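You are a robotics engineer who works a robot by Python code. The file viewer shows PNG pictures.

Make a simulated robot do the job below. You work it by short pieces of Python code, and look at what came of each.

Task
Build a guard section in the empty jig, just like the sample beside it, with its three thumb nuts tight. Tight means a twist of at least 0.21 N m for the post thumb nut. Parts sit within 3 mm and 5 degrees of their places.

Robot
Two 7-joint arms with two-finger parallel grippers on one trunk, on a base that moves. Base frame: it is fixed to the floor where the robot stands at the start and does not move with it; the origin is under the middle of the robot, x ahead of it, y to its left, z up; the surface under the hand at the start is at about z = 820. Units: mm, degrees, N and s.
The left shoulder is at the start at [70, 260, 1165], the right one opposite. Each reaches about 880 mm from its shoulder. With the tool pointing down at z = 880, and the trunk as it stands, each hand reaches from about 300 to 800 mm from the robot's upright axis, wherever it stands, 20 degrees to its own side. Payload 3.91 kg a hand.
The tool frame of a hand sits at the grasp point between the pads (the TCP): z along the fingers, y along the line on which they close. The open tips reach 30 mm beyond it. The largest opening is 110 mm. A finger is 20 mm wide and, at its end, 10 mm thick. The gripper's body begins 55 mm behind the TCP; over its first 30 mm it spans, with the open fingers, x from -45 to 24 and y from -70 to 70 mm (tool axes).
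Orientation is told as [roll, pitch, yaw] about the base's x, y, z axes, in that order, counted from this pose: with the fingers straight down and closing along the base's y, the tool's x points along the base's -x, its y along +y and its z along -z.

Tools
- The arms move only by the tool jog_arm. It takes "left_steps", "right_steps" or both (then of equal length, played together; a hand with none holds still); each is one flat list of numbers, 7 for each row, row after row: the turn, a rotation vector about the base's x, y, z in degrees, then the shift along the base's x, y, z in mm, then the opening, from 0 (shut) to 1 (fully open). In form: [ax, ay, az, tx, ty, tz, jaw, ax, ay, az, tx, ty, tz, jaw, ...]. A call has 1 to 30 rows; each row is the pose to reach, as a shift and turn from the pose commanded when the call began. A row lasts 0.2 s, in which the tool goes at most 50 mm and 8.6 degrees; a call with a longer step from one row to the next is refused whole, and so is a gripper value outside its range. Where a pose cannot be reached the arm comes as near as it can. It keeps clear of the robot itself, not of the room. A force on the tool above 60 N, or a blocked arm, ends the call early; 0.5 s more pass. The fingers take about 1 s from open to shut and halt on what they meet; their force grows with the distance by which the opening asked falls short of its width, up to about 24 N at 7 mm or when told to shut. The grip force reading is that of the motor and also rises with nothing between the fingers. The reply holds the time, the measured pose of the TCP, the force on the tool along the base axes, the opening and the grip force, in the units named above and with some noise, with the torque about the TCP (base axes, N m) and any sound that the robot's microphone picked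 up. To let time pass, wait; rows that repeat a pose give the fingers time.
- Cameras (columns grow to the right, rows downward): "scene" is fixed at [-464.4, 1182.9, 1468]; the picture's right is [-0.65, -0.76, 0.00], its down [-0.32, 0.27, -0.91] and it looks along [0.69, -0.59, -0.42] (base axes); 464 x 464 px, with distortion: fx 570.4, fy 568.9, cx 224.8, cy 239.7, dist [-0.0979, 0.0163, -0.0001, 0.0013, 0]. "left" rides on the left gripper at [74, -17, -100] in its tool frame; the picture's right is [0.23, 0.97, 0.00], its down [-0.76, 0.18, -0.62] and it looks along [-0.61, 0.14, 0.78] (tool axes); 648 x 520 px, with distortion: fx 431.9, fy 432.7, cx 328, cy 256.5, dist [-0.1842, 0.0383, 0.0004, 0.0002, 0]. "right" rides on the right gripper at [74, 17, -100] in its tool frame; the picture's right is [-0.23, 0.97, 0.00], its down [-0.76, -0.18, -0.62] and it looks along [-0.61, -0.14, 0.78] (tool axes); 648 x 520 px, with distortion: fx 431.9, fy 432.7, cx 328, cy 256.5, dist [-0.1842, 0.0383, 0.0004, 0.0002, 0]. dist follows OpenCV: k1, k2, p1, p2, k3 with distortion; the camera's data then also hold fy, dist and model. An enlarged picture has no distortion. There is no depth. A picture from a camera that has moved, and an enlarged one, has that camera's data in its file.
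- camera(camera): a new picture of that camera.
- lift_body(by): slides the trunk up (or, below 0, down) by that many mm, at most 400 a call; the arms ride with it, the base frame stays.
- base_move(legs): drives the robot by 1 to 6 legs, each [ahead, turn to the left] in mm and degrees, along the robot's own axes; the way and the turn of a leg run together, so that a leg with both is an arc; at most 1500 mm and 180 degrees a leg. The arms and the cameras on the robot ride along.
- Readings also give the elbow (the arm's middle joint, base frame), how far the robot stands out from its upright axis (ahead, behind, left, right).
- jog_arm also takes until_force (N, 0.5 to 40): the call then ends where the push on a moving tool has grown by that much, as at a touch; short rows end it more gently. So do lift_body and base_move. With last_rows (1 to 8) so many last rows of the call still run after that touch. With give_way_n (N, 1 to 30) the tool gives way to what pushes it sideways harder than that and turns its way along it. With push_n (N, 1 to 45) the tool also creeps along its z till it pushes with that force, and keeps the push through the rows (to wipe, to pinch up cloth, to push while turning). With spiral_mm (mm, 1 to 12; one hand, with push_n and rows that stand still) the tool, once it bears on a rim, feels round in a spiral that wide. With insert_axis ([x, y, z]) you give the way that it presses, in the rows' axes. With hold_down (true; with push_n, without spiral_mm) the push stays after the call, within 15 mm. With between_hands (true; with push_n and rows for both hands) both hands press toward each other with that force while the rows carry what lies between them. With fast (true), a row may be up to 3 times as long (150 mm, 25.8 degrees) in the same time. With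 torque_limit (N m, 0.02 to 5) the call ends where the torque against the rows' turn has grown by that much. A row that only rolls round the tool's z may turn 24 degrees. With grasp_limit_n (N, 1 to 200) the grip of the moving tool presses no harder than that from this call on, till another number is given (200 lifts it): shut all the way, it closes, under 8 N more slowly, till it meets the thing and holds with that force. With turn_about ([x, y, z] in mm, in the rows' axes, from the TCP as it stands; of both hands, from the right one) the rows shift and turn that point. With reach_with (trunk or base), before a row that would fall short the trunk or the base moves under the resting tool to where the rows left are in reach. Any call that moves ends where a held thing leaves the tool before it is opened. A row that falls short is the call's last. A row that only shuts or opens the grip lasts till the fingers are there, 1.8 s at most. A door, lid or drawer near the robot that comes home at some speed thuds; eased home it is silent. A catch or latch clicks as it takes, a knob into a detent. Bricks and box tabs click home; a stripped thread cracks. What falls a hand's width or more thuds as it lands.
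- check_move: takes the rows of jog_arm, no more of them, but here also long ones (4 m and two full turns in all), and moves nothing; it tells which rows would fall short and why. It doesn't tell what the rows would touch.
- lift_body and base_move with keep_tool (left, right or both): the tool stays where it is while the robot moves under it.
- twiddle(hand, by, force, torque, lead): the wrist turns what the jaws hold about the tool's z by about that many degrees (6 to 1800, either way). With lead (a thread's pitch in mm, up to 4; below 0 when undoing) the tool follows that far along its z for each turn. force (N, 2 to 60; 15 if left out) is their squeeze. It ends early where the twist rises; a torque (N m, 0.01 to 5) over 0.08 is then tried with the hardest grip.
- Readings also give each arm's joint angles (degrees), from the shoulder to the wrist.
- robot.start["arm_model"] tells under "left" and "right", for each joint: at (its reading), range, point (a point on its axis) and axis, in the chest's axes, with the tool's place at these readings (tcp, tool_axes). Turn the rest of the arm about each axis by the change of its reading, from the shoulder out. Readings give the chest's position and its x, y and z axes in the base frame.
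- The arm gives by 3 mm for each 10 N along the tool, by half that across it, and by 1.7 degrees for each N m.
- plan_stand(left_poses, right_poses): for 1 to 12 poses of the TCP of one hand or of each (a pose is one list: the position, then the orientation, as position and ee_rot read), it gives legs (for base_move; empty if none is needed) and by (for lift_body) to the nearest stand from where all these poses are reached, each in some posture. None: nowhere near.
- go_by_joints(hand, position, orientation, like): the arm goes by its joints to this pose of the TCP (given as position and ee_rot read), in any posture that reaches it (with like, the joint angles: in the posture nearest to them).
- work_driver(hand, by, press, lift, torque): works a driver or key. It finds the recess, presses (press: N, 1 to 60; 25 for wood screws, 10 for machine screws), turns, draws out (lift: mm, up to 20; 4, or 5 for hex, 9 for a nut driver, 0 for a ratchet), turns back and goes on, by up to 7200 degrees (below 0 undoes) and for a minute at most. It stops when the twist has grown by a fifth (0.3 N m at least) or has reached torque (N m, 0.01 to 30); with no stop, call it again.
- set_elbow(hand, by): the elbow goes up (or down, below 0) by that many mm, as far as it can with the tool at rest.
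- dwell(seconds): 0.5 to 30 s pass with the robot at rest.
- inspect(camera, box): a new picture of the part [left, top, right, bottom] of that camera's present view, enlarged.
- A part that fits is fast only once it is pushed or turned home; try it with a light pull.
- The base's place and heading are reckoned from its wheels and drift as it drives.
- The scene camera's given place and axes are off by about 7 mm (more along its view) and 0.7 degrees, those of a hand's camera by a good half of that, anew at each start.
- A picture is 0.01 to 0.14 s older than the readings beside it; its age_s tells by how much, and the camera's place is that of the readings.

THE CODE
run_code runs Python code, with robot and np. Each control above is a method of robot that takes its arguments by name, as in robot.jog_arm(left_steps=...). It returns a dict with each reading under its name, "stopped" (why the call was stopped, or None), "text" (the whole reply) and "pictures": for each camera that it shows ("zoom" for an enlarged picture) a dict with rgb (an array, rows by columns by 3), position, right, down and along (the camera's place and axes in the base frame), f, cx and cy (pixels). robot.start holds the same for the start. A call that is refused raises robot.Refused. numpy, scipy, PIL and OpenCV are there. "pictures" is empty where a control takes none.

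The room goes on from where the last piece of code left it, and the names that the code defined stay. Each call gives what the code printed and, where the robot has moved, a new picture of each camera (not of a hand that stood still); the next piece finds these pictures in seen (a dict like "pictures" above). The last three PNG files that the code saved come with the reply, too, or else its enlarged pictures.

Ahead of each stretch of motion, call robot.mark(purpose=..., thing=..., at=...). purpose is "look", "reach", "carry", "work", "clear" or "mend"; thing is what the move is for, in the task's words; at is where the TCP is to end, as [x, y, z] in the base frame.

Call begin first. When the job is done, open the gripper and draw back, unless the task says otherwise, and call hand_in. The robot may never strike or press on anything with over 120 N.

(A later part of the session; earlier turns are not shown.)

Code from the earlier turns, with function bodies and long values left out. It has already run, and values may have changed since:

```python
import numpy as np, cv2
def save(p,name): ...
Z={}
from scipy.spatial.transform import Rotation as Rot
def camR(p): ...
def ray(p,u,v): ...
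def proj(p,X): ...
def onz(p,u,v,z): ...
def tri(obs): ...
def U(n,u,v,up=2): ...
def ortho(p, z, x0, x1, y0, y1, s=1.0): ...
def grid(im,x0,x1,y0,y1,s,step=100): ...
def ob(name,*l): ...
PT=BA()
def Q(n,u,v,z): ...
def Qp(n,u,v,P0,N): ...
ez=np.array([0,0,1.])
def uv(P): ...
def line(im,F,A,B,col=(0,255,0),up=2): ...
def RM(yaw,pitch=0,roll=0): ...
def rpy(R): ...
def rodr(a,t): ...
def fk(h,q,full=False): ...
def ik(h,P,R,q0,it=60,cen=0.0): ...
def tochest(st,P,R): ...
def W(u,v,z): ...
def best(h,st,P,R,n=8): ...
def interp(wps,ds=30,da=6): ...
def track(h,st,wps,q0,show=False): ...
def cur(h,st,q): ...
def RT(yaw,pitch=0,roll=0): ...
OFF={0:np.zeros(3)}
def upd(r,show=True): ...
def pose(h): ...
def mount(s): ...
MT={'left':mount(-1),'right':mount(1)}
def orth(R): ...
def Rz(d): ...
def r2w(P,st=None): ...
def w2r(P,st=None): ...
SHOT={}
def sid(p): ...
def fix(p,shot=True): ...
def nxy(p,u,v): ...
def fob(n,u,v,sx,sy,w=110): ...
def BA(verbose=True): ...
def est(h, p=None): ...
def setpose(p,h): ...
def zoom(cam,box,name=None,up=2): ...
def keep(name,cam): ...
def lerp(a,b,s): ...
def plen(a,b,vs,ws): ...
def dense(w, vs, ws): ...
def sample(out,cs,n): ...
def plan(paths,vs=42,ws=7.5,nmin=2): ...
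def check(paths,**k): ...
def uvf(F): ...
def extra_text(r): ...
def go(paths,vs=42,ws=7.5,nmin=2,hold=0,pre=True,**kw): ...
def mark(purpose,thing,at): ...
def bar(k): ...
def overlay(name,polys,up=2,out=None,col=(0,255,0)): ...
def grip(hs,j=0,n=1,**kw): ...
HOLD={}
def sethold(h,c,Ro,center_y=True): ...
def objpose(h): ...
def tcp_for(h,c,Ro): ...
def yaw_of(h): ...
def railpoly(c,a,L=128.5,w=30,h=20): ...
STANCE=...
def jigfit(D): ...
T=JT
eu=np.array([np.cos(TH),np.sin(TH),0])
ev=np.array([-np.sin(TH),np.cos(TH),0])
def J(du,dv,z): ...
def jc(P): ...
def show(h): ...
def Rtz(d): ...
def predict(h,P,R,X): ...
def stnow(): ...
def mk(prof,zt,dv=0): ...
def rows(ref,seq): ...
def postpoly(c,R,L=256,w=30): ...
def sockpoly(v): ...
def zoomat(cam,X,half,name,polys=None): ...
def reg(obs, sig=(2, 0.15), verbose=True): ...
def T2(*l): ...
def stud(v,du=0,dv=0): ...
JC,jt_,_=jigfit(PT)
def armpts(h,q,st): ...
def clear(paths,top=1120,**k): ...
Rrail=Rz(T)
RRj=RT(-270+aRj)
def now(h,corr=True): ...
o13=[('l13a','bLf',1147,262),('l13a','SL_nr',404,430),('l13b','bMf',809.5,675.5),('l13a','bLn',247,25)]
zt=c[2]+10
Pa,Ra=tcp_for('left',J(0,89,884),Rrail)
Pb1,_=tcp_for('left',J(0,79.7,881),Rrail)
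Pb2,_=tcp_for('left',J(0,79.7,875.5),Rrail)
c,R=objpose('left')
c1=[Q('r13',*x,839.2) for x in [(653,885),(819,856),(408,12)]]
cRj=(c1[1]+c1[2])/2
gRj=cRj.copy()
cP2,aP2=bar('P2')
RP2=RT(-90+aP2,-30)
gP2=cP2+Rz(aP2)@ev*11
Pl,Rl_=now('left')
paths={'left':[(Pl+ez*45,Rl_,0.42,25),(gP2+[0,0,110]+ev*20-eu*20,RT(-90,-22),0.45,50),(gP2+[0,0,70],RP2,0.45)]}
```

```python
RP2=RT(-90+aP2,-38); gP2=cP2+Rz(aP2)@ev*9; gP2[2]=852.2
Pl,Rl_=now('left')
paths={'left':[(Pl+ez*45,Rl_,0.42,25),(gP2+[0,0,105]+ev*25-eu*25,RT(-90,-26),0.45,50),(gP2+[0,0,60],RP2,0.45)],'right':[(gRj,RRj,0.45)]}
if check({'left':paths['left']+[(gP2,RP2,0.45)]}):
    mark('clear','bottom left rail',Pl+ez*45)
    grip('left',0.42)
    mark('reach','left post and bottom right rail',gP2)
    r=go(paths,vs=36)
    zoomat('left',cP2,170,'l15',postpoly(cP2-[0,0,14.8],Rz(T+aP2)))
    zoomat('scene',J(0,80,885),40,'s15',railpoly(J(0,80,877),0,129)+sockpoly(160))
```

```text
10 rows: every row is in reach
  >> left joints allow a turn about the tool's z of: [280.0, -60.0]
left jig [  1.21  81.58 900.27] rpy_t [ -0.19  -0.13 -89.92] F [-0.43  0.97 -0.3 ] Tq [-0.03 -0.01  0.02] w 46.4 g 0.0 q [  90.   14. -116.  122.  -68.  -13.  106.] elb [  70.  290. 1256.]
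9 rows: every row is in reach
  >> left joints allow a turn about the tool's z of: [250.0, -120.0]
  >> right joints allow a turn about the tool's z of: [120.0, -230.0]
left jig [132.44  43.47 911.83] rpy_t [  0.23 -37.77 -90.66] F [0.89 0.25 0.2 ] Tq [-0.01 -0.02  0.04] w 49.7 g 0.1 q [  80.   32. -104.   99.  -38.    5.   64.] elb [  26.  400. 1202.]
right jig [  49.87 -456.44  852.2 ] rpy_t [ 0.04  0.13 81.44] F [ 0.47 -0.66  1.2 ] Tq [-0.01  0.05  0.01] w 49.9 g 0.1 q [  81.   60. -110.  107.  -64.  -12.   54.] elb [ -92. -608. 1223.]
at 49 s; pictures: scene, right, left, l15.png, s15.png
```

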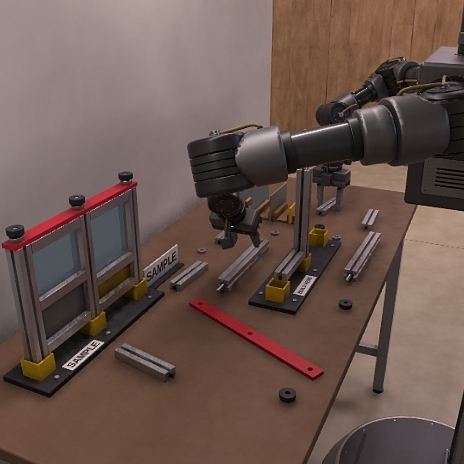

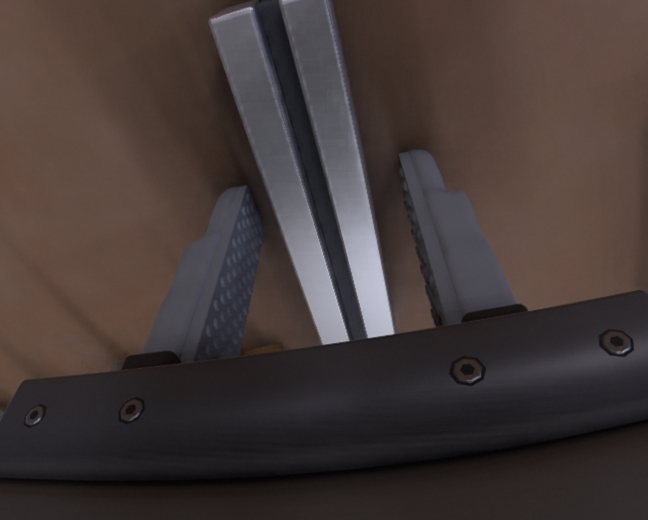

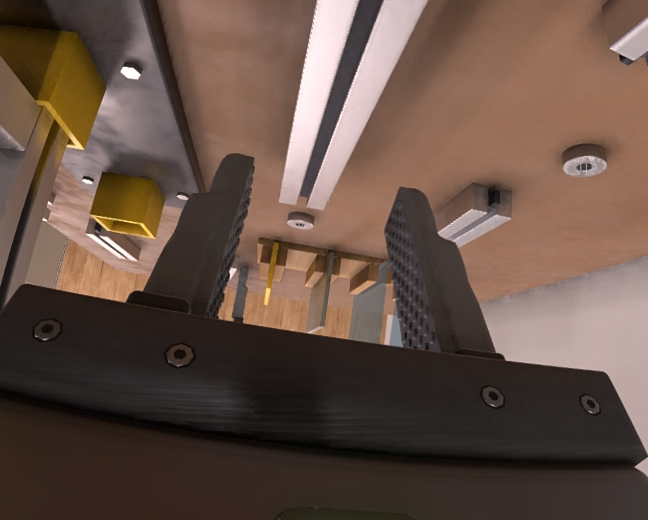

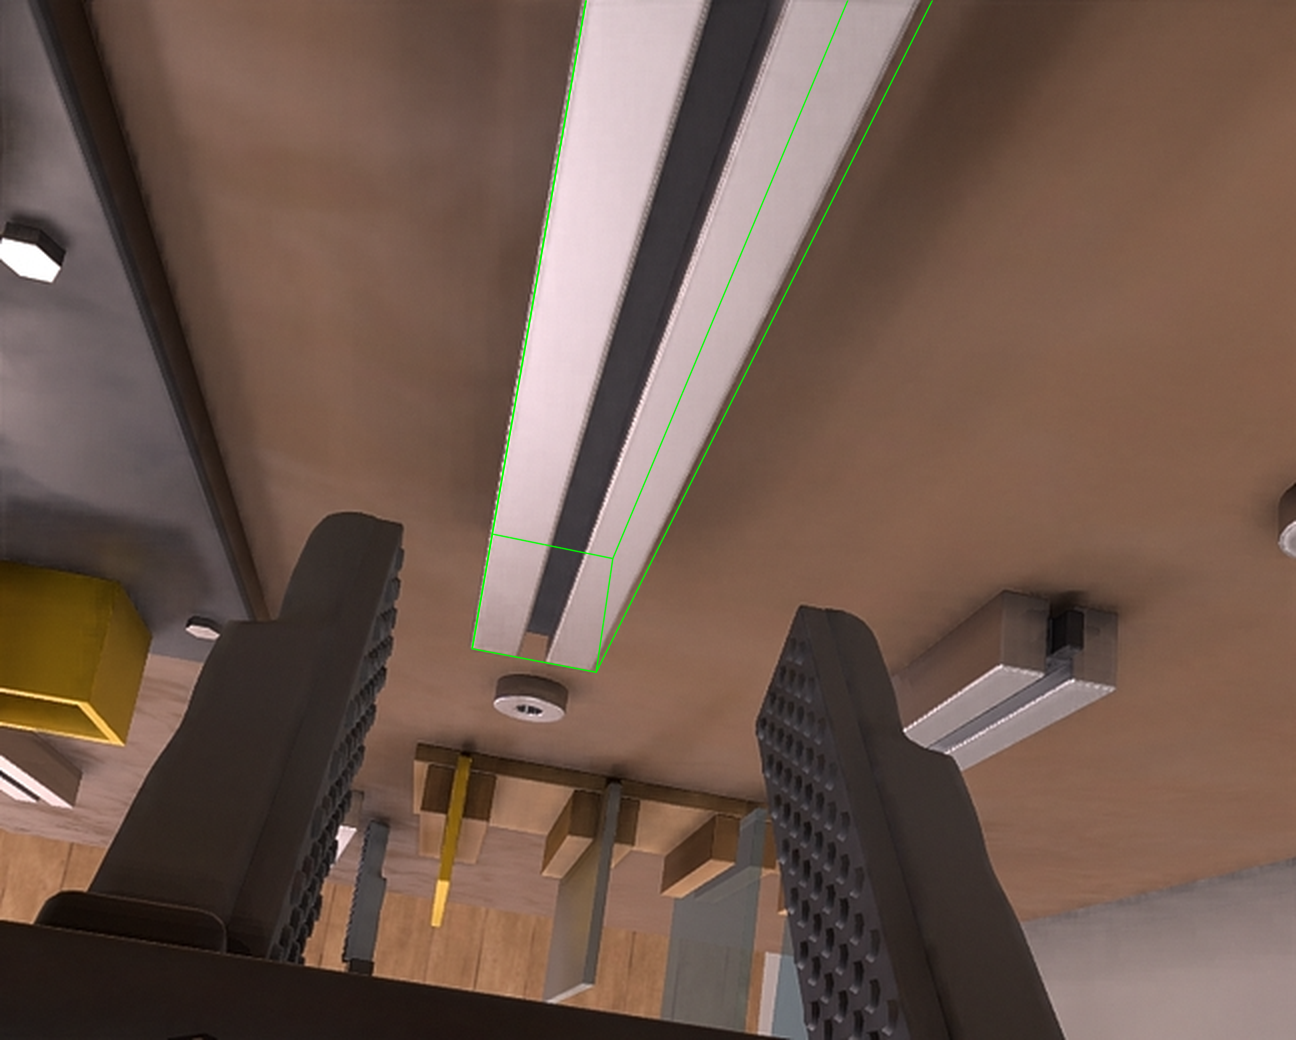

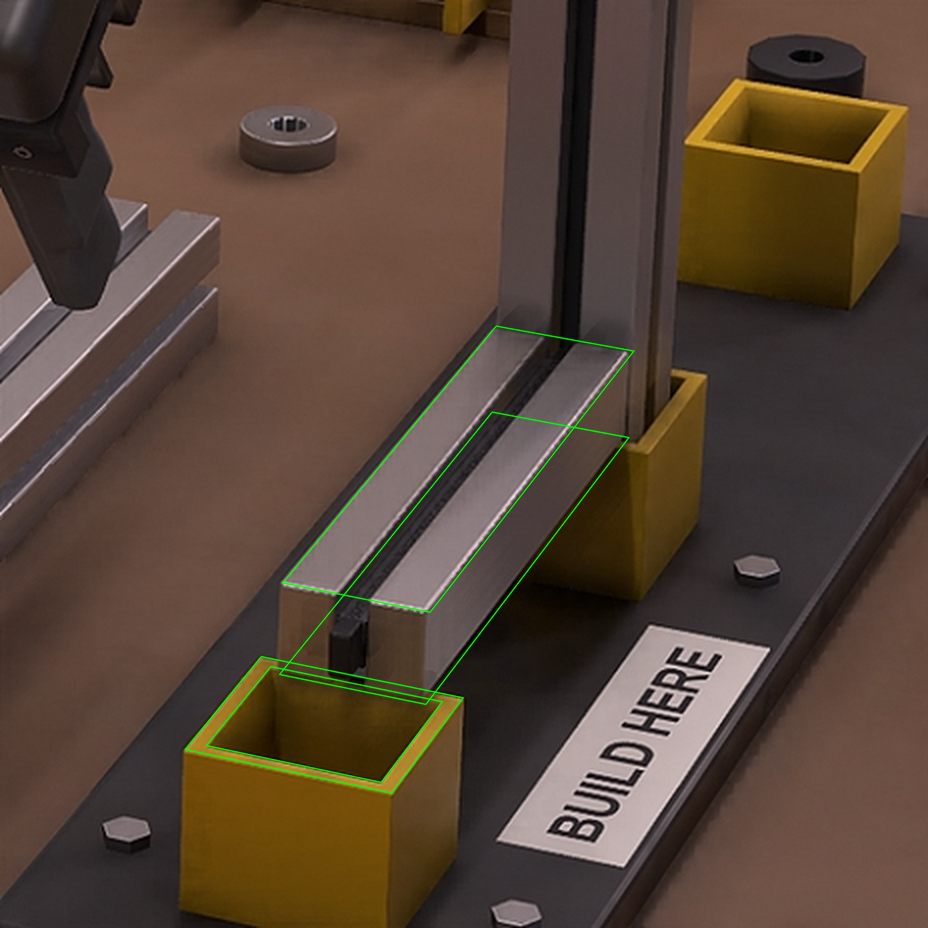

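```python
zoom('left',[220,200,420,350],'l15b')
mark('reach','left post and bottom right rail',gP2)
r=go({'left':[(gP2,RP2,0.42)]},vs=22)
r=grip(['left','right'])
sethold('left',cP2-[0,0,14.8],Rz(T+yaw_of('left'))); sethold('right',cRj-[0,0,9.8],Rz(T+yaw_of('right')))
keep('L16','left'); keep('R16','right')
Pl,Rl_=now('left'); Pr,Rr_=now('right')
mark('carry','left post and bottom right rail',Pl+ez*35)
r=go({'left':[(Pl+ez*35,None)],'right':[(Pr+ez*35,None)]},vs=8)
```

```text
5 rows: every row is in reach
  >> left joints allow a turn about the tool's z of: [240.0, -130.0]
left jig [131.86  45.04 852.6 ] rpy_t [ -0.48 -38.06 -90.35] F [-0.97  1.    0.4 ] Tq [-0.01  0.04 -0.03] w 46.7 g 0.0 q [  73.   30. -106.   92.  -34.    6.   57.] elb [  22.  387. 1165.]
  >> left joints allow a turn about the tool's z of: [240.0, -130.0]
  >> right joints allow a turn about the tool's z of: [120.0, -230.0]
left jig [131.99  45.34 852.51] rpy_t [ -0.35 -38.06 -90.44] F [ 0.92 -0.87  1.1 ] Tq [-0.11 -0.04 -0.07] w 29.8 g 24.0 q [  73.   30. -106.   92.  -34.    6.   57.] elb [  20.  388. 1166.]
right jig [  49.94 -456.32  852.04] rpy_t [ 0.04  0.14 81.43] F [ 0.79 -0.91  1.7 ] Tq [ 0.13 -0.07  0.01] w 29.3 g 24.6 q [  80.   60. -110.  106.  -64.  -12.   53.] elb [ -92. -609. 1227.]
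left object in tool [ 2.97  0.   20.64]
right object in tool [ 0.99  0.   22.64]
7 rows: every row is in reach
  >> left joints allow a turn about the tool's z of: [250.0, -120.0]
  >> right joints allow a turn about the tool's z of: [110.0, -230.0]
left jig [130.73  43.6  886.93] rpy_t [ -0.55 -37.99 -90.27] F [-0.41 -1.13 -2.7 ] Tq [0.04 0.01 0.  ] w 29.8 g 24.4 q [  76.   31. -104.   96.  -37.    5.   60.] elb [  22.  394. 1185.]
right jig [  51.36 -457.93  887.27] rpy_t [ 0.03  0.16 81.37] F [ 0.31 -1.24 -0.7 ] Tq [0.02 0.   0.02] w 29.3 g 23.7 q [  84.   62. -109.  110.  -69.  -10.   56.] elb [ -98. -615. 1241.]
at 54 s; pictures: scene, right, left, l15b.png
```

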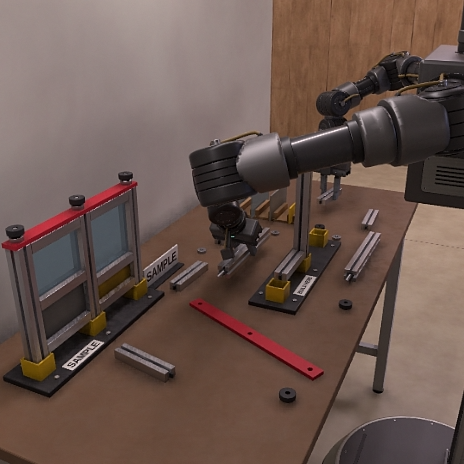

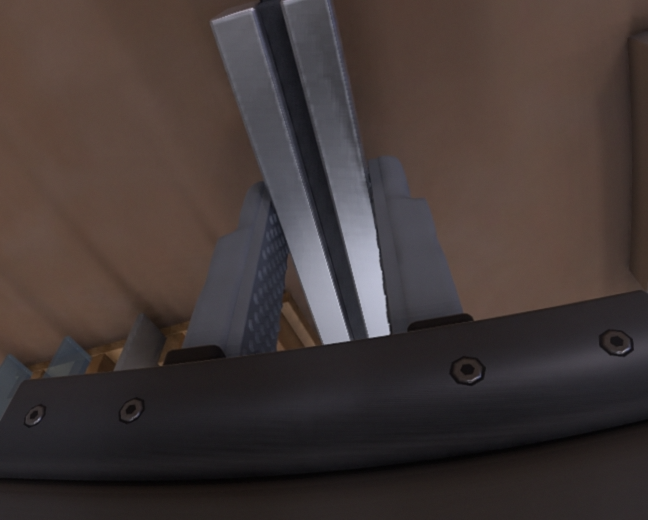

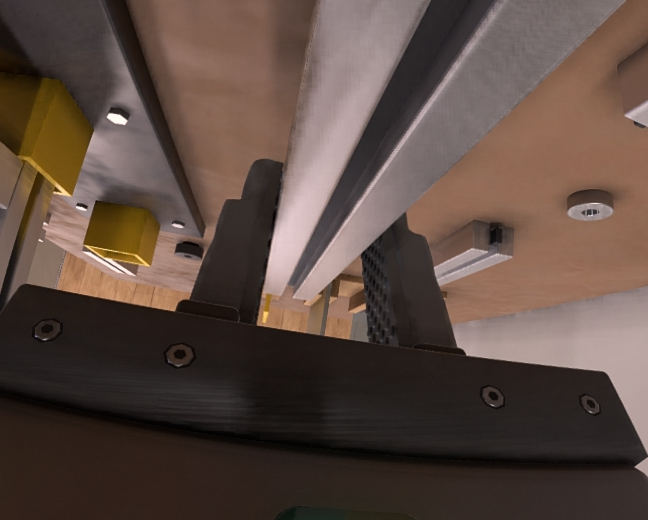

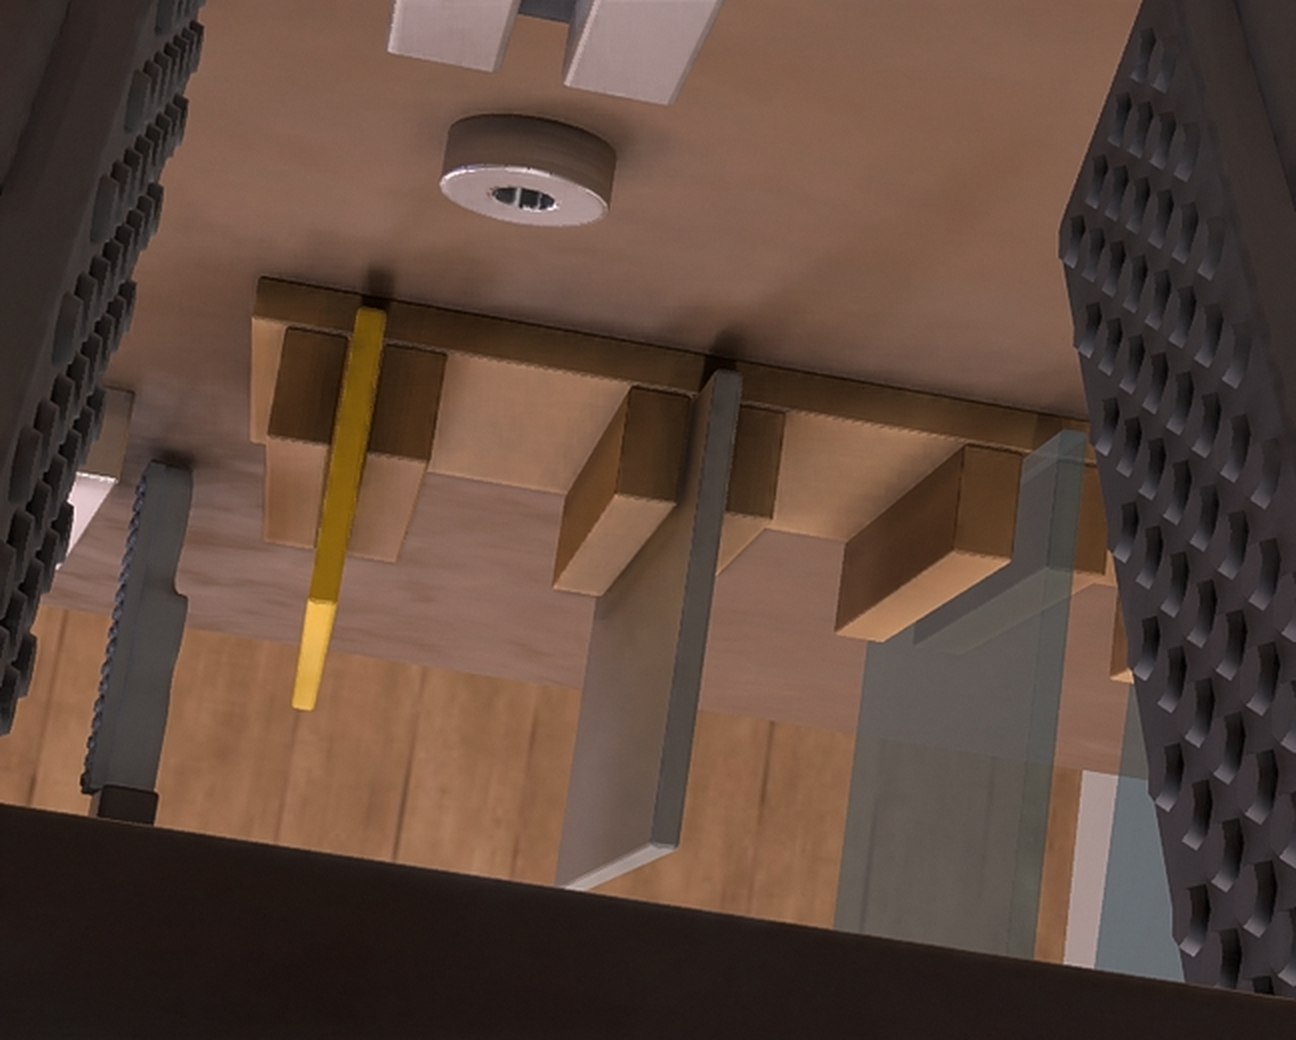

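```python
def square(h):
    t,M=HOLD[h]; x=M[:,0]; tgt=np.array([0,np.sign(x[1]),0]); ax=np.cross(x,tgt)
    HOLD[h]=(t,Rot.from_rotvec(ax).as_matrix()@M)
square('left'); square('right')
RupL=np.array([-eu,ez,ev]).T
PL,RL=tcp_for('left',J(0.3,160.7,897+128),RupL); print(jc(PL),rpy(Rz(-T)@RL))
P0,R0_=now('left')
def rollpath(P0,R0_,R1,pts,sg=1):
    wp=[]
    for s,P in pts:
        Rd=lerp((P0,R0_,0),(P0,R1@Rtz(-180*sg),0),s)[1]; wp.append((P,Rd@Rtz(180*s*sg),0,40))
    return wp
wpL=[(J(128,70,945),R0_,0,40)]+rollpath(P0,R0_,RL,[(0.12,J(118,140,1000)),(0.33,J(95,185,1035)),(0.56,J(65,200,1055)),(0.8,J(25,195,1065))])+[(PL+[0,0,22],RL,0,20),(PL,RL,0)]
Pb,Rb=tcp_for('right',J(0,-92,887),Rrail); print(jc(Pb),rpy(Rz(-T)@Rb))
wpR=[(J(45,-430,935),RT(-277),0,50),(J(10,-200,945),RT(-271),0,50),(Pb+ez*22-ev*8,Rb,0,20),(Pb,Rb,0)]
paths={'left':wpL,'right':wpR}
check(paths); clear(paths)
start,S=plan(paths)
for (P,R,j),(Pl,Rl,_) in list(zip(S['left'],S['right']))[::2]:
    c=P+R@HOLD['left'][0]; a=R@HOLD['left'][1][:,1]; print(jc(P).round(),'foot',jc(c-128*a).round(),'stud',jc(c+158*a).round(),'wrist',jc(P-190*R[:,2]).round(),'right',jc(Pl).round())
```

```text
[   0.3   178.78 1035.38] [-0.   51.94 90.  ]
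[  0.   -90.96 909.64] [ 0.    0.14 90.  ]
28 rows: every row is in reach
  left clearance (126, 'ring', 'row', 0, 'post', 0) ik err 0.0 q end [  81.   71.  -95.  132.  -37.   15. -118.] J5 [ -18.  381. 1206.]
  right clearance (28, 'J6', 'row', 27, 'post', 0) ik err 0.0 q end [  92.    3. -116.  117.  -66.   -9.  112.] J5 [  11.  -86. 1176.]
[130.  50. 900.] foot [128. -89. 882.] stud [132. 197. 882.] wrist [ 132.  167. 1050.] right [  51. -455.  892.]
[125.  89. 959.] foot [114. -49. 942.] stud [140. 235. 941.] wrist [ 127.  207. 1108.] right [  47. -439.  914.]
[118. 134. 995.] foot [ 83.   0. 977.] stud [164. 274. 978.] wrist [ 120.  255. 1142.] right [  43. -414.  930.]
[ 110.  156. 1013.] foot [ 52.  31. 989.] stud [ 184.  285. 1003.] wrist [ 111.  280. 1157.] right [  38. -384.  937.]
[ 101.  174. 1026.] foot [ 25.  61. 994.] stud [ 199.  285. 1029.] wrist [ 102.  301. 1168.] right [  33. -354.  938.]
[  91.  187. 1038.] foot [  2.  89. 993.] stud [ 207.  278. 1057.] wrist [  92.  316. 1177.] right [  29. -323.  940.]
[  80.  192. 1045.] foot [-16. 111. 986.] stud [ 206.  262. 1084.] wrist [  81.  325. 1181.] right [  24. -292.  941.]
[  70.  198. 1052.] foot [-28. 133. 977.] stud [ 197.  245. 1113.] wrist [  70.  333. 1186.] right [  19. -262.  942.]
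[  57.  199. 1057.] foot [-35. 149. 965.] stud [ 178.  226. 1140.] wrist [  58.  337. 1188.] right [  15. -231.  943.]
[  44.  197. 1060.] foot [-37. 161. 953.] stud [ 149.  206. 1165.] wrist [  43.  338. 1189.] right [  11. -200.  943.]
[  30.  196. 1064.] foot [-35. 169. 943.] stud [ 114.  190. 1186.] wrist [  30.  338. 1189.] right [   7. -170.  941.]
[  18.  191. 1063.] foot [-25. 171. 932.] stud [  75.  176. 1200.] wrist [  18.  336. 1185.] right [   4. -139.  937.]
[   8.  184. 1060.] foot [-11. 167. 923.] stud [  34.  165. 1205.] wrist [   8.  332. 1179.] right [   1. -109.  932.]
[   0.  179. 1046.] foot [  0. 161. 907.] stud [   1.  161. 1193.] wrist [   0.  328. 1163.] right [  0. -92. 913.]
at 54 s; pictures: scene
```

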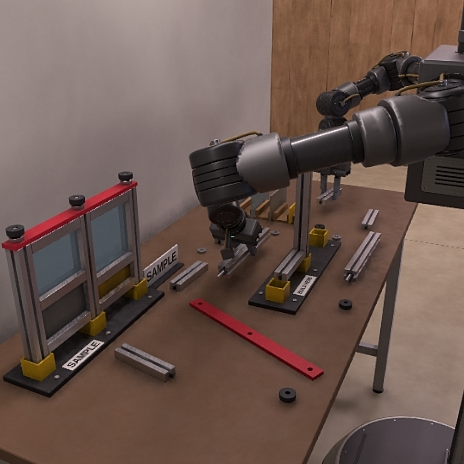

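```python
wpL=[(J(132,75,945),R0_,0,40)]+rollpath(P0,R0_,RL,[(0.10,J(130,160,1000)),(0.33,J(105,200,1035)),(0.56,J(70,205,1055)),(0.8,J(27,196,1065))])+[(PL+[0,0,22],RL,0,20),(PL,RL,0)]
paths={'left':wpL,'right':wpR}
mark('carry','left post and bottom right rail',PL)
r=go(paths)
c,R=objpose('left'); print('foot',jc(c-R[:,1]*128),'axis',np.degrees(uv(R[:,1]))[:2])
c2,R2=objpose('right'); print('rail',jc(c2),yaw_of('right'))
zoomat('left',J(0,175,880),55,'l17',postpoly(c,R)+sockpoly(160))
zoomat('scene',J(0,160,885),28,'s17',postpoly(c,R)+sockpoly(160))
zoom('right',[150,0,460,150],'r17')
```

```text
29 rows: every row is in reach
  >> left joints allow a turn about the tool's z of: [50.0, -290.0]
  >> right joints allow a turn about the tool's z of: [60.0, -290.0]
left jig [   2.    180.28 1035.05] rpy_t [ 0.39 51.76 90.01] F [ 0.24 -0.44 -2.5 ] Tq [ 0.04 -0.04  0.  ] w 29.8 g 24.3 q [  94.   69. -112.  131.  -30.   16. -118.] elb [-145.  568. 1273.]
right jig [ -1.73 -90.54 909.8 ] rpy_t [-0.18 -0.14 89.81] F [ 0.29  0.64 -0.7 ] Tq [-0.03 -0.02  0.  ] w 29.3 g 23.7 q [  90.    4. -113.  118.  -70.  -10.  112.] elb [  76. -294. 1260.]
foot [  1.33 162.64 896.61] axis [ 0.24 -0.18]
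rail [ -1.66 -91.47 887.15] -0.1902972529761655
at 60 s; pictures: scene, right, left, l17.png, s17.png, r17.png
```

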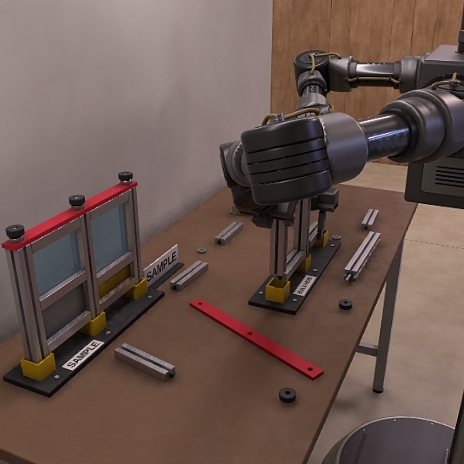

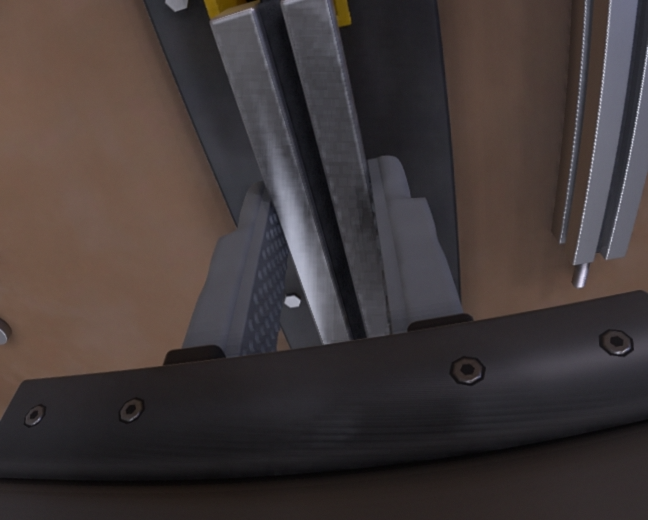

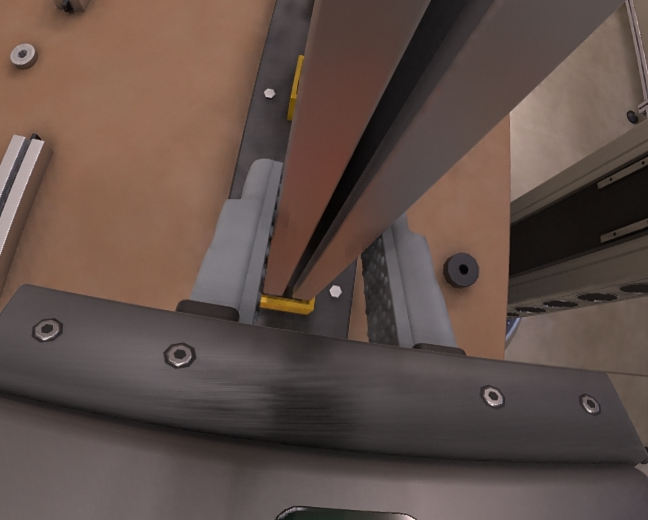

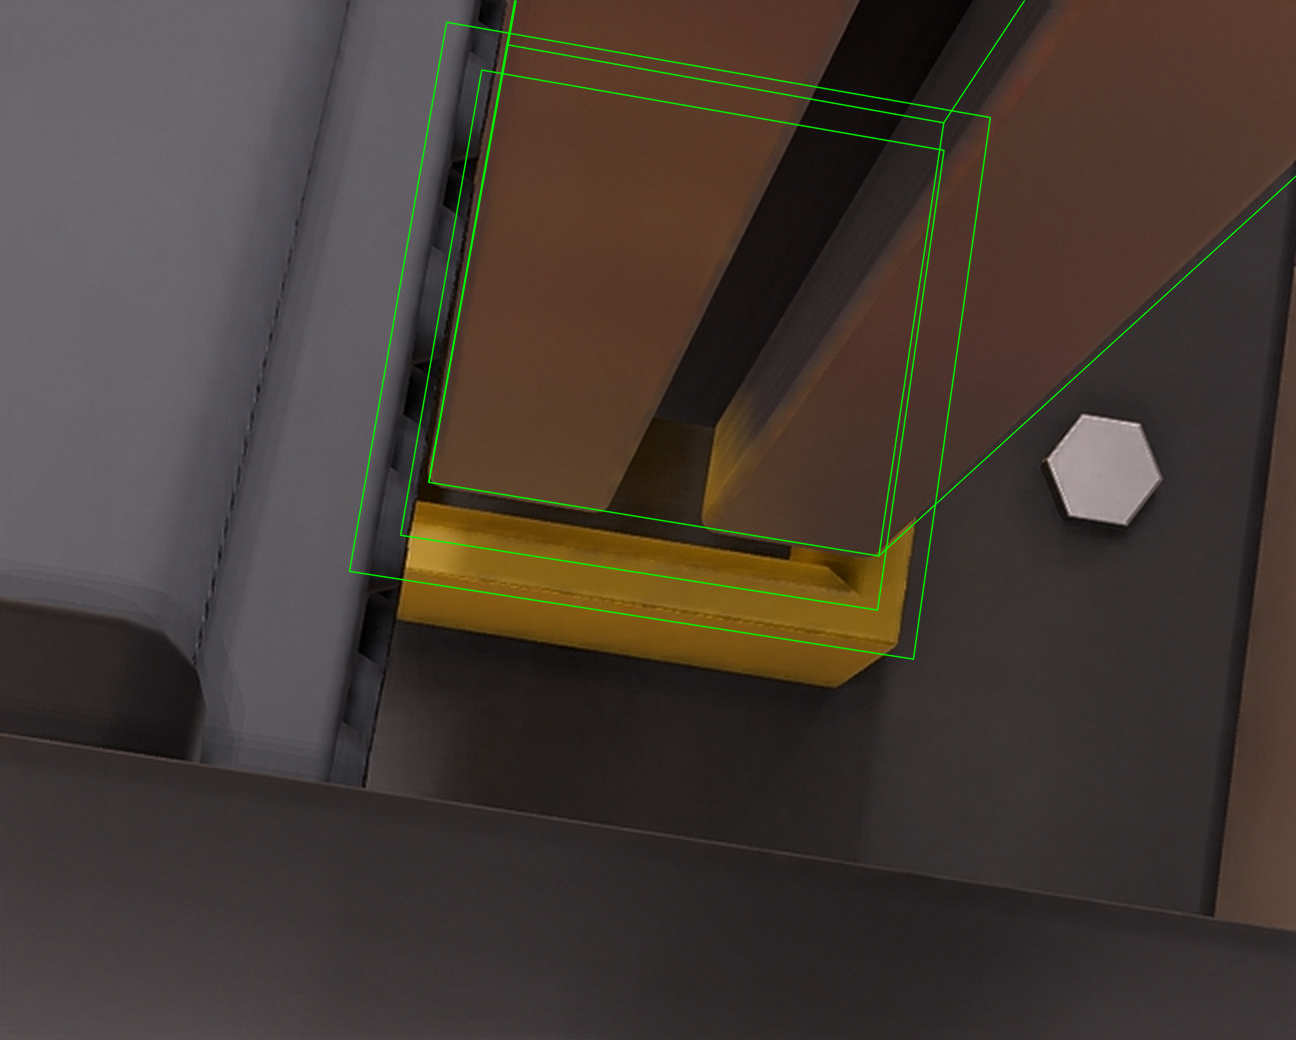

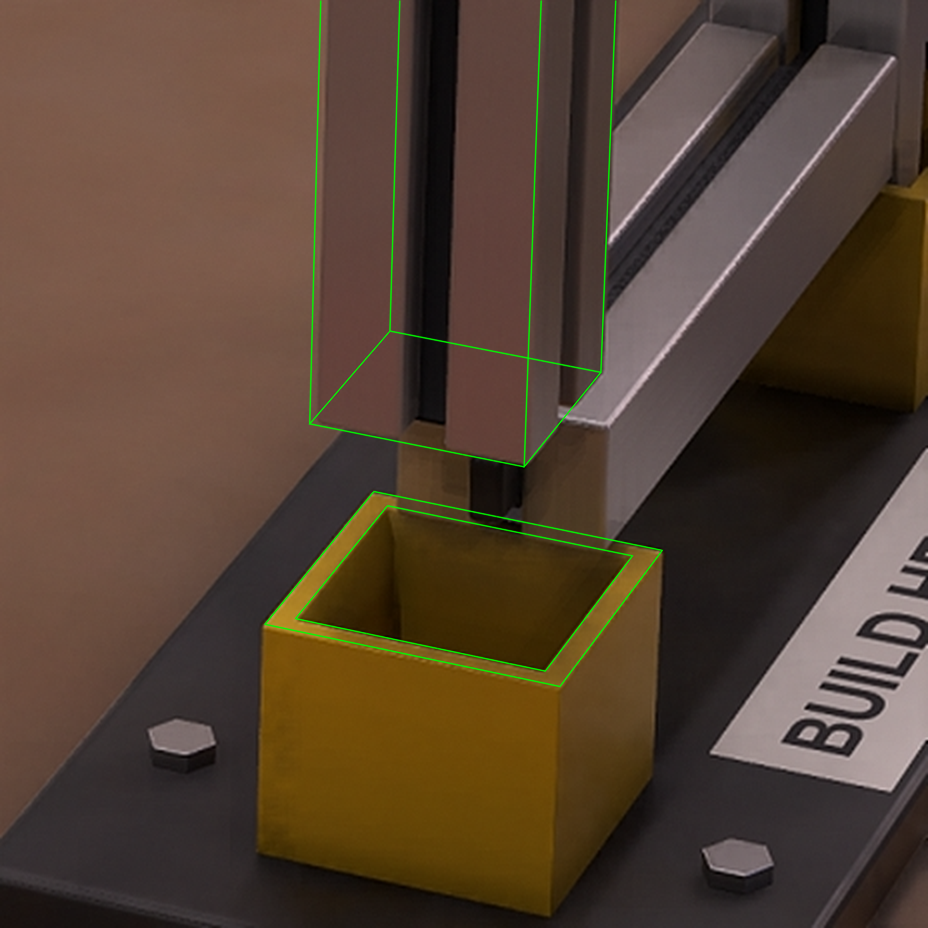

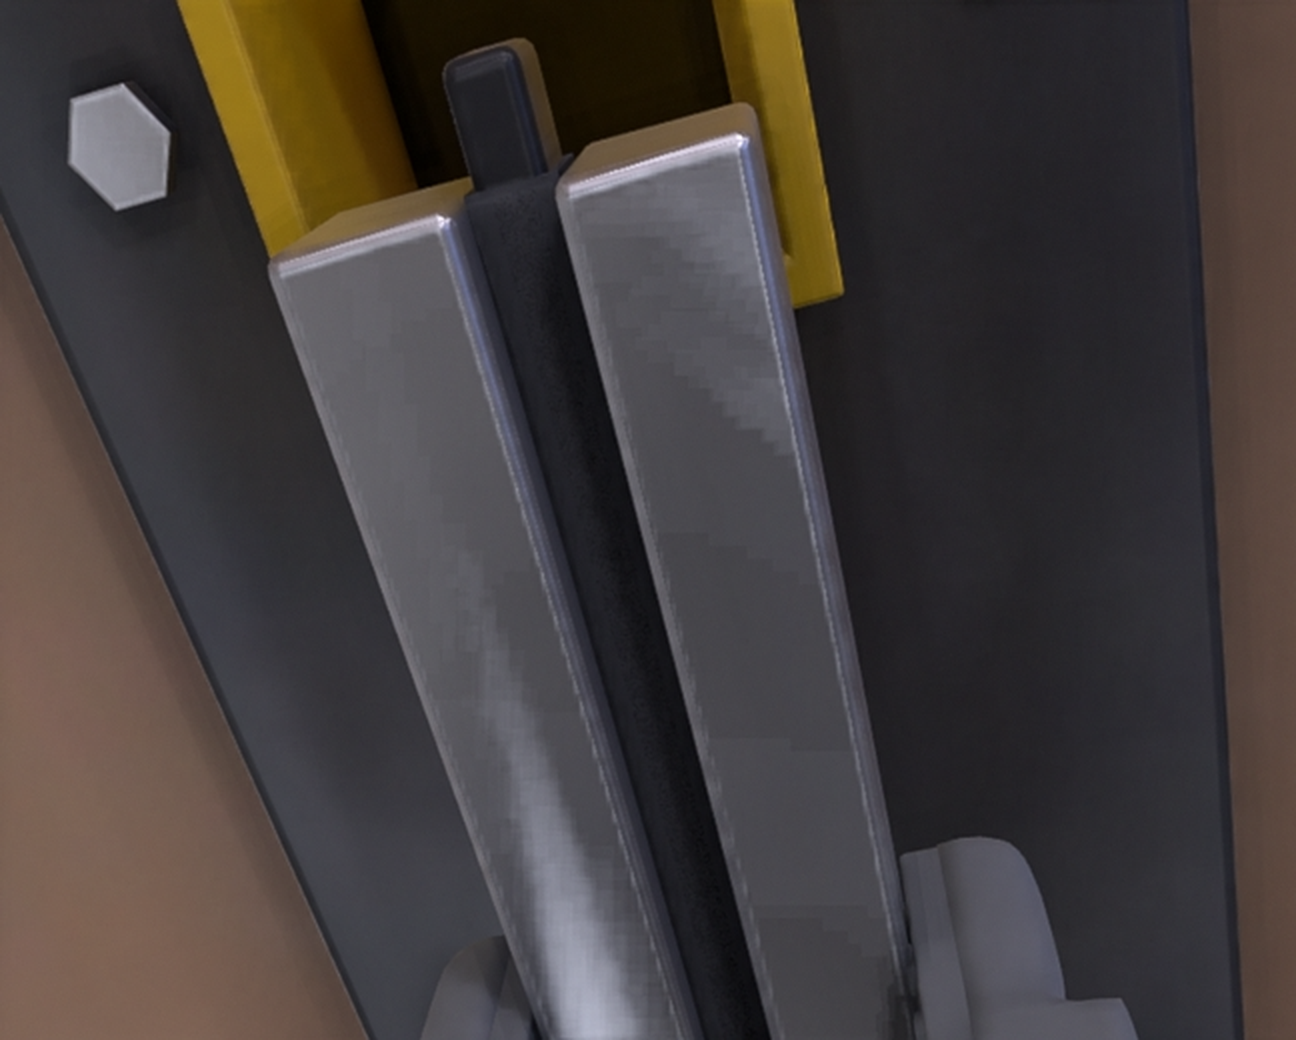

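```python
NB=[0]
def bolt(cam,k,full):
    F=fix(full); X=PT[k]; cc=(X-F['position'])@camR(F).T
    if cc[2]<30 or np.hypot(cc[0],cc[1])>1.15*cc[2]: return None
    a=proj(F,X)[0]; Hh,Ww=full['rgb'].shape[:2]
    if not(3<a[0]<Ww-3 and 3<a[1]<Hh-3): return None
    half=45; hx=half*Ww/Hh; x0=np.clip(a[0]-hx,0,Ww-2*hx); y0=np.clip(a[1]-half,0,Hh-2*half)
    p=zoom(cam,[x0,y0,x0+2*hx,y0+2*half]); Fz=fix(p)
    s=12; g=(np.arange(-10*s,10*s)+.5)/s; A,B=np.meshgrid(g,g)
    P=X+A.reshape(-1,1)*eu+B.reshape(-1,1)*ev; m=proj(Fz,P).astype(np.float32)
    im=cv2.remap(p['rgb'],m[:,0].reshape(A.shape),m[:,1].reshape(A.shape),cv2.INTER_LINEAR); gr=im.min(2).astype(np.float32)
    c0=np.median(gr[np.hypot(A,B)<2]); bg=np.percentile(gr[np.hypot(A,B)>8],35)
    if c0<bg+18: return None
    n,lab,stt,cen=cv2.connectedComponentsWithStats((gr>(c0+bg)/2).astype(np.uint8)); l=lab[10*s,10*s]
    if l==0: return None
    area=stt[l,4]/s/s
    if not 58<area<72: return None
    Xm=X+A[lab==l].mean()*eu+B[lab==l].mean()*ev; u_,v_=proj(Fz,Xm)[0]
    NB[0]+=1; nm='_b%d'%NB[0]; q=dict(p); q['rgb']=None; Z[nm]=q
    return (nm,k,u_*2+.5,v_*2+.5),area,uv(Xm-X)[:2]
def autoreg(cam,more=(),sig=(1,0.1),store=True):
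    full=keep('tmp',cam); SHOT.pop(sid(full),None); o=[]
    for k in ('bRn','bRf','bMn','bMf','bLn','bLf'):
        b=bolt(cam,k,full)
        if b: o.append(b[0]); print('  bolt',k,round(b[1]),b[2])
    o+=list(more)
    if o:
        reg(o,sig)
        if store:
            for n,k,u,v in o:
                if isinstance(k,str): ob(k,(n,u,v))
    return o
autoreg('left',[('l17','SL_nl',895,645)]); autoreg('right',[('r17','bRf',119,146),('r17','SR_nl',843,295)])
c,R=objpose('left'); print('foot',jc(c-R[:,1]*128),'axis',np.degrees(uv(R[:,1]))[:2])
c2,R2=objpose('right'); print('rail',jc(c2),yaw_of('right'))
for a,b in [((879,556),(526,464)),((428,484),(314,422))]:
    X,e=T2(('l17',)+a,('s17',)+b); print(jc(X),e)
print([jc(Q('r17',*x,c2[2]+10)) for x in [(270,268),(752,134)]])
zoomat('scene',J(0,-100,890),30,'s17b',railpoly(c2,yaw_of('right'),129)+sockpoly(-160))
```

```text
bolt bMf 63 [ 1.13 -1.25]
  bolt bLn 62 [ 1.31 -0.97]
reg left shift uvz [-1.09  0.62 -0.11] rot [-0.05  0.03 -0.07] rms 0.09
  bolt bMf 62 [ 0.12 -1.7 ]
reg right shift uvz [ 0.09  1.65 -0.28] rot [-0.04  0.03 -0.  ] rms 0.06
foot [  0.06 163.5  896.47] axis [ 0.29 -0.24]
rail [ -1.63 -89.71 886.93] -0.16932290352571044
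[-14.54 178.87 897.86] [0.25, 0.25]
[ 15.21 178.78 897.63] [0.09, 0.09]
[array([  12.26, -153.24,  896.93]), array([ -17.21, -153.21,  896.93])]
at 60 s; pictures: s17b.png
```

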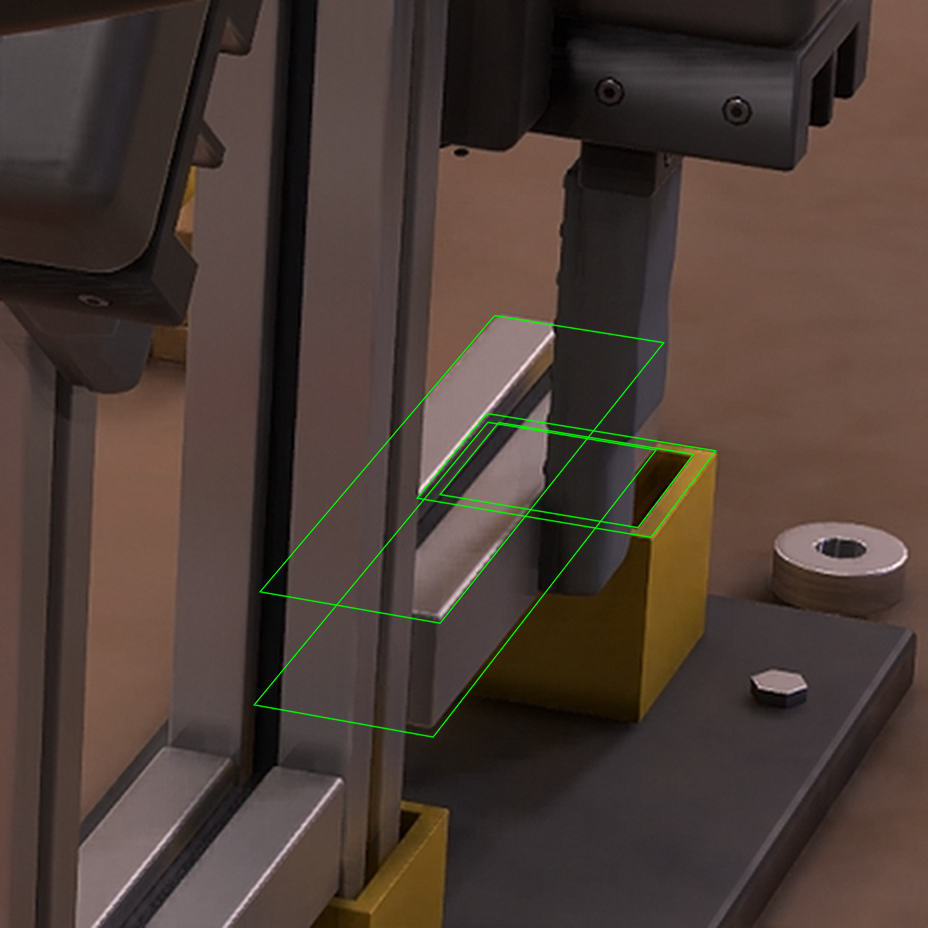

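```python
c,R=objpose('left'); sethold('left',J(0.25,163.7,897)+R[:,1]*128,R,False)
c2,R2=objpose('right'); sethold('right',J(-2.3,-88.8,887.2),R2,False)
PR0=now('right')
Pa,Ra=tcp_for('left',J(0.5,160.9,892+128),RupL); Pb_,_=tcp_for('left',J(0.5,160.9,868+128),RupL); Pc,_=tcp_for('left',J(0.2,160.2,829.5+128),RupL)
mark('work','left post',Pc)
r=go({'left':[(Pa,Ra,0,2),(Pb_,Ra,0,2),(Pc,Ra,0)]},vs=5,until_force=7)
c,R=objpose('left'); print('foot',jc(c-R[:,1]*128),'axis',np.degrees(uv(R[:,1]))[:2])
zoomat('scene',J(0,130,885),35,'s18',postpoly(J(0,160,960),RupL)+railpoly(J(0,80,877),0,129)[:1])
print(jc(PR0[0]),jc(now('right')[0]))
```

```text
left object in tool [ 3.27 -0.19 20.15]
right object in tool [ 0.08  0.67 22.37]
16 rows: every row is in reach
  >> left joints allow a turn about the tool's z of: [40.0, -300.0]
left jig [  0.82 176.82 969.64] rpy_t [-0.01 52.29 89.65] F [-2.33  0.19  2.6 ] Tq [0.04 0.25 0.03] w 29.8 g 24.1 q [  87.   66. -118.  126.  -22.   13. -126.] elb [-124.  558. 1242.]
foot [  0.91 158.1  831.9 ] axis [-0.    0.35]
[ -1.69 -88.8  909.57] [ -2.23 -90.83 910.16]
at 64 s; pictures: scene, left, s18.png
```

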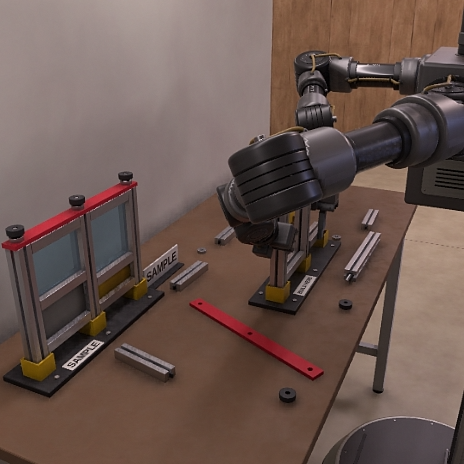

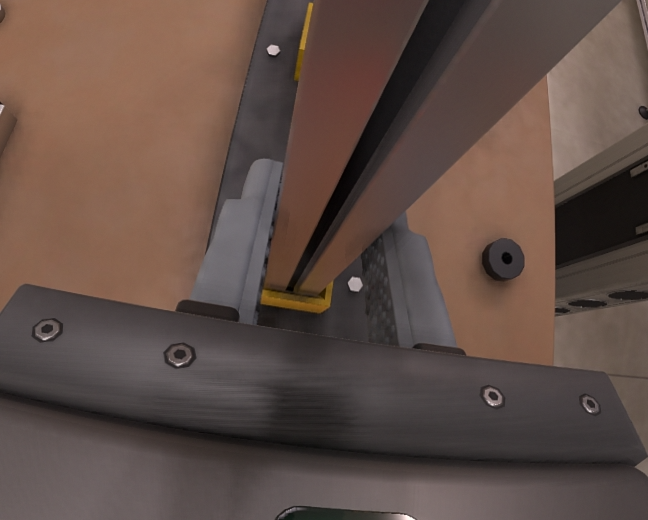

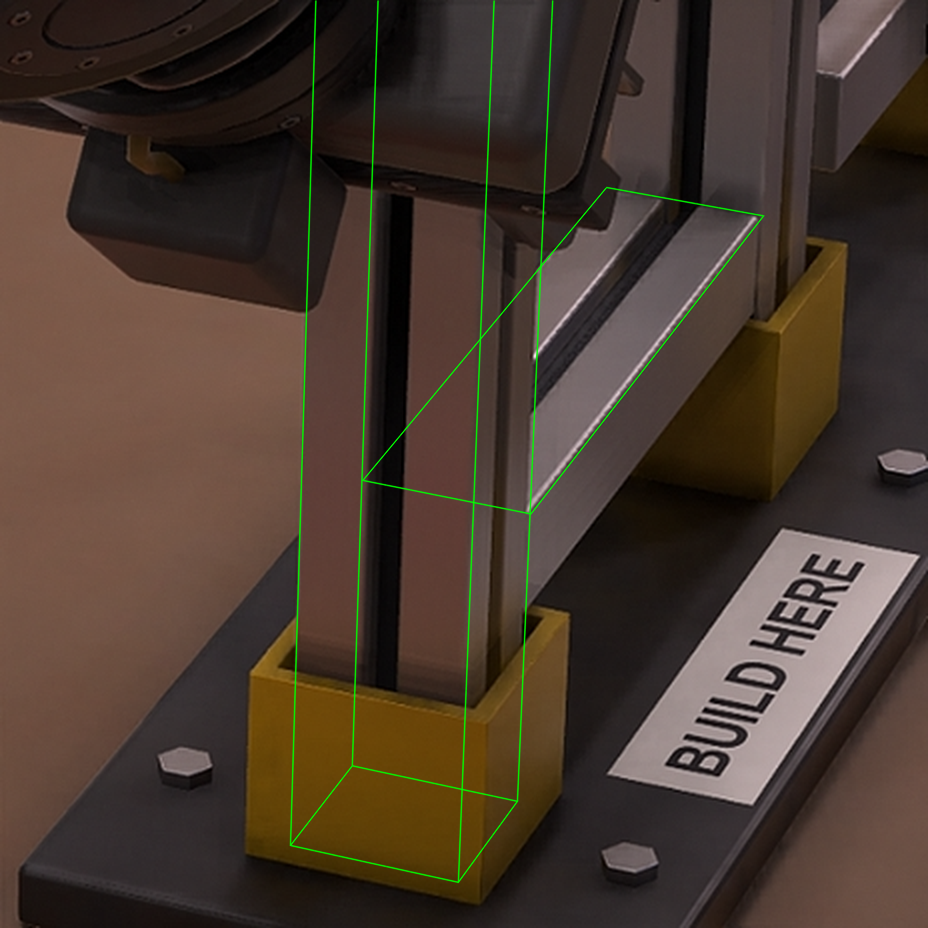

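```python
BIAS={}
def now(h,corr=True):
    P,R=est(h); t,M=MT[h]; p={'cam':h,'st':STANCE,'position':P+R@t}; p['right'],p['down'],p['along']=M@R.T
    Pw_,Rw_=r2w(P),Rz(OFF[STANCE][2])@R
    if corr and sid(p) in SHOT:
        a,b=fix(p),fix(p,False); dR=camR(a).T@camR(b); Pn=a['position']+dR@(Pw_-b['position'])
        BIAS[h]=(Pw_,Rw_,Pn-Pw_,STANCE); return Pn,dR@Rw_
    if corr and h in BIAS and BIAS[h][3]==STANCE and np.linalg.norm(BIAS[h][0]-Pw_)<130 and Rot.from_matrix(BIAS[h][1]@Rw_.T).magnitude()<0.4:
        return Pw_+0.8*BIAS[h][2],Rw_
    return Pw_,Rw_
zoom('right',[150,0,460,150],'r18')
d=np.abs(Z['r18']['rgb'].astype(int)-Z['r17']['rgb']).mean(); print('picture change',d)
autoreg('right',[('r18','bRf',119,146),('r18','SR_nl',843,295)] if d<3 else [],store=False)
c2,R2=objpose('right'); print('rail',jc(c2),yaw_of('right'))
```

```text
picture change 4.301126741057296
  bolt bMf 61 [ 0.18 -1.65]
reg right shift uvz [-0.35  0.77  0.59] rot [-0.04  0.02 -0.01] rms 0.01
rail [ -3.19 -90.   888.43] -0.16748787116310382
at 64 s; pictures: r18.png
```

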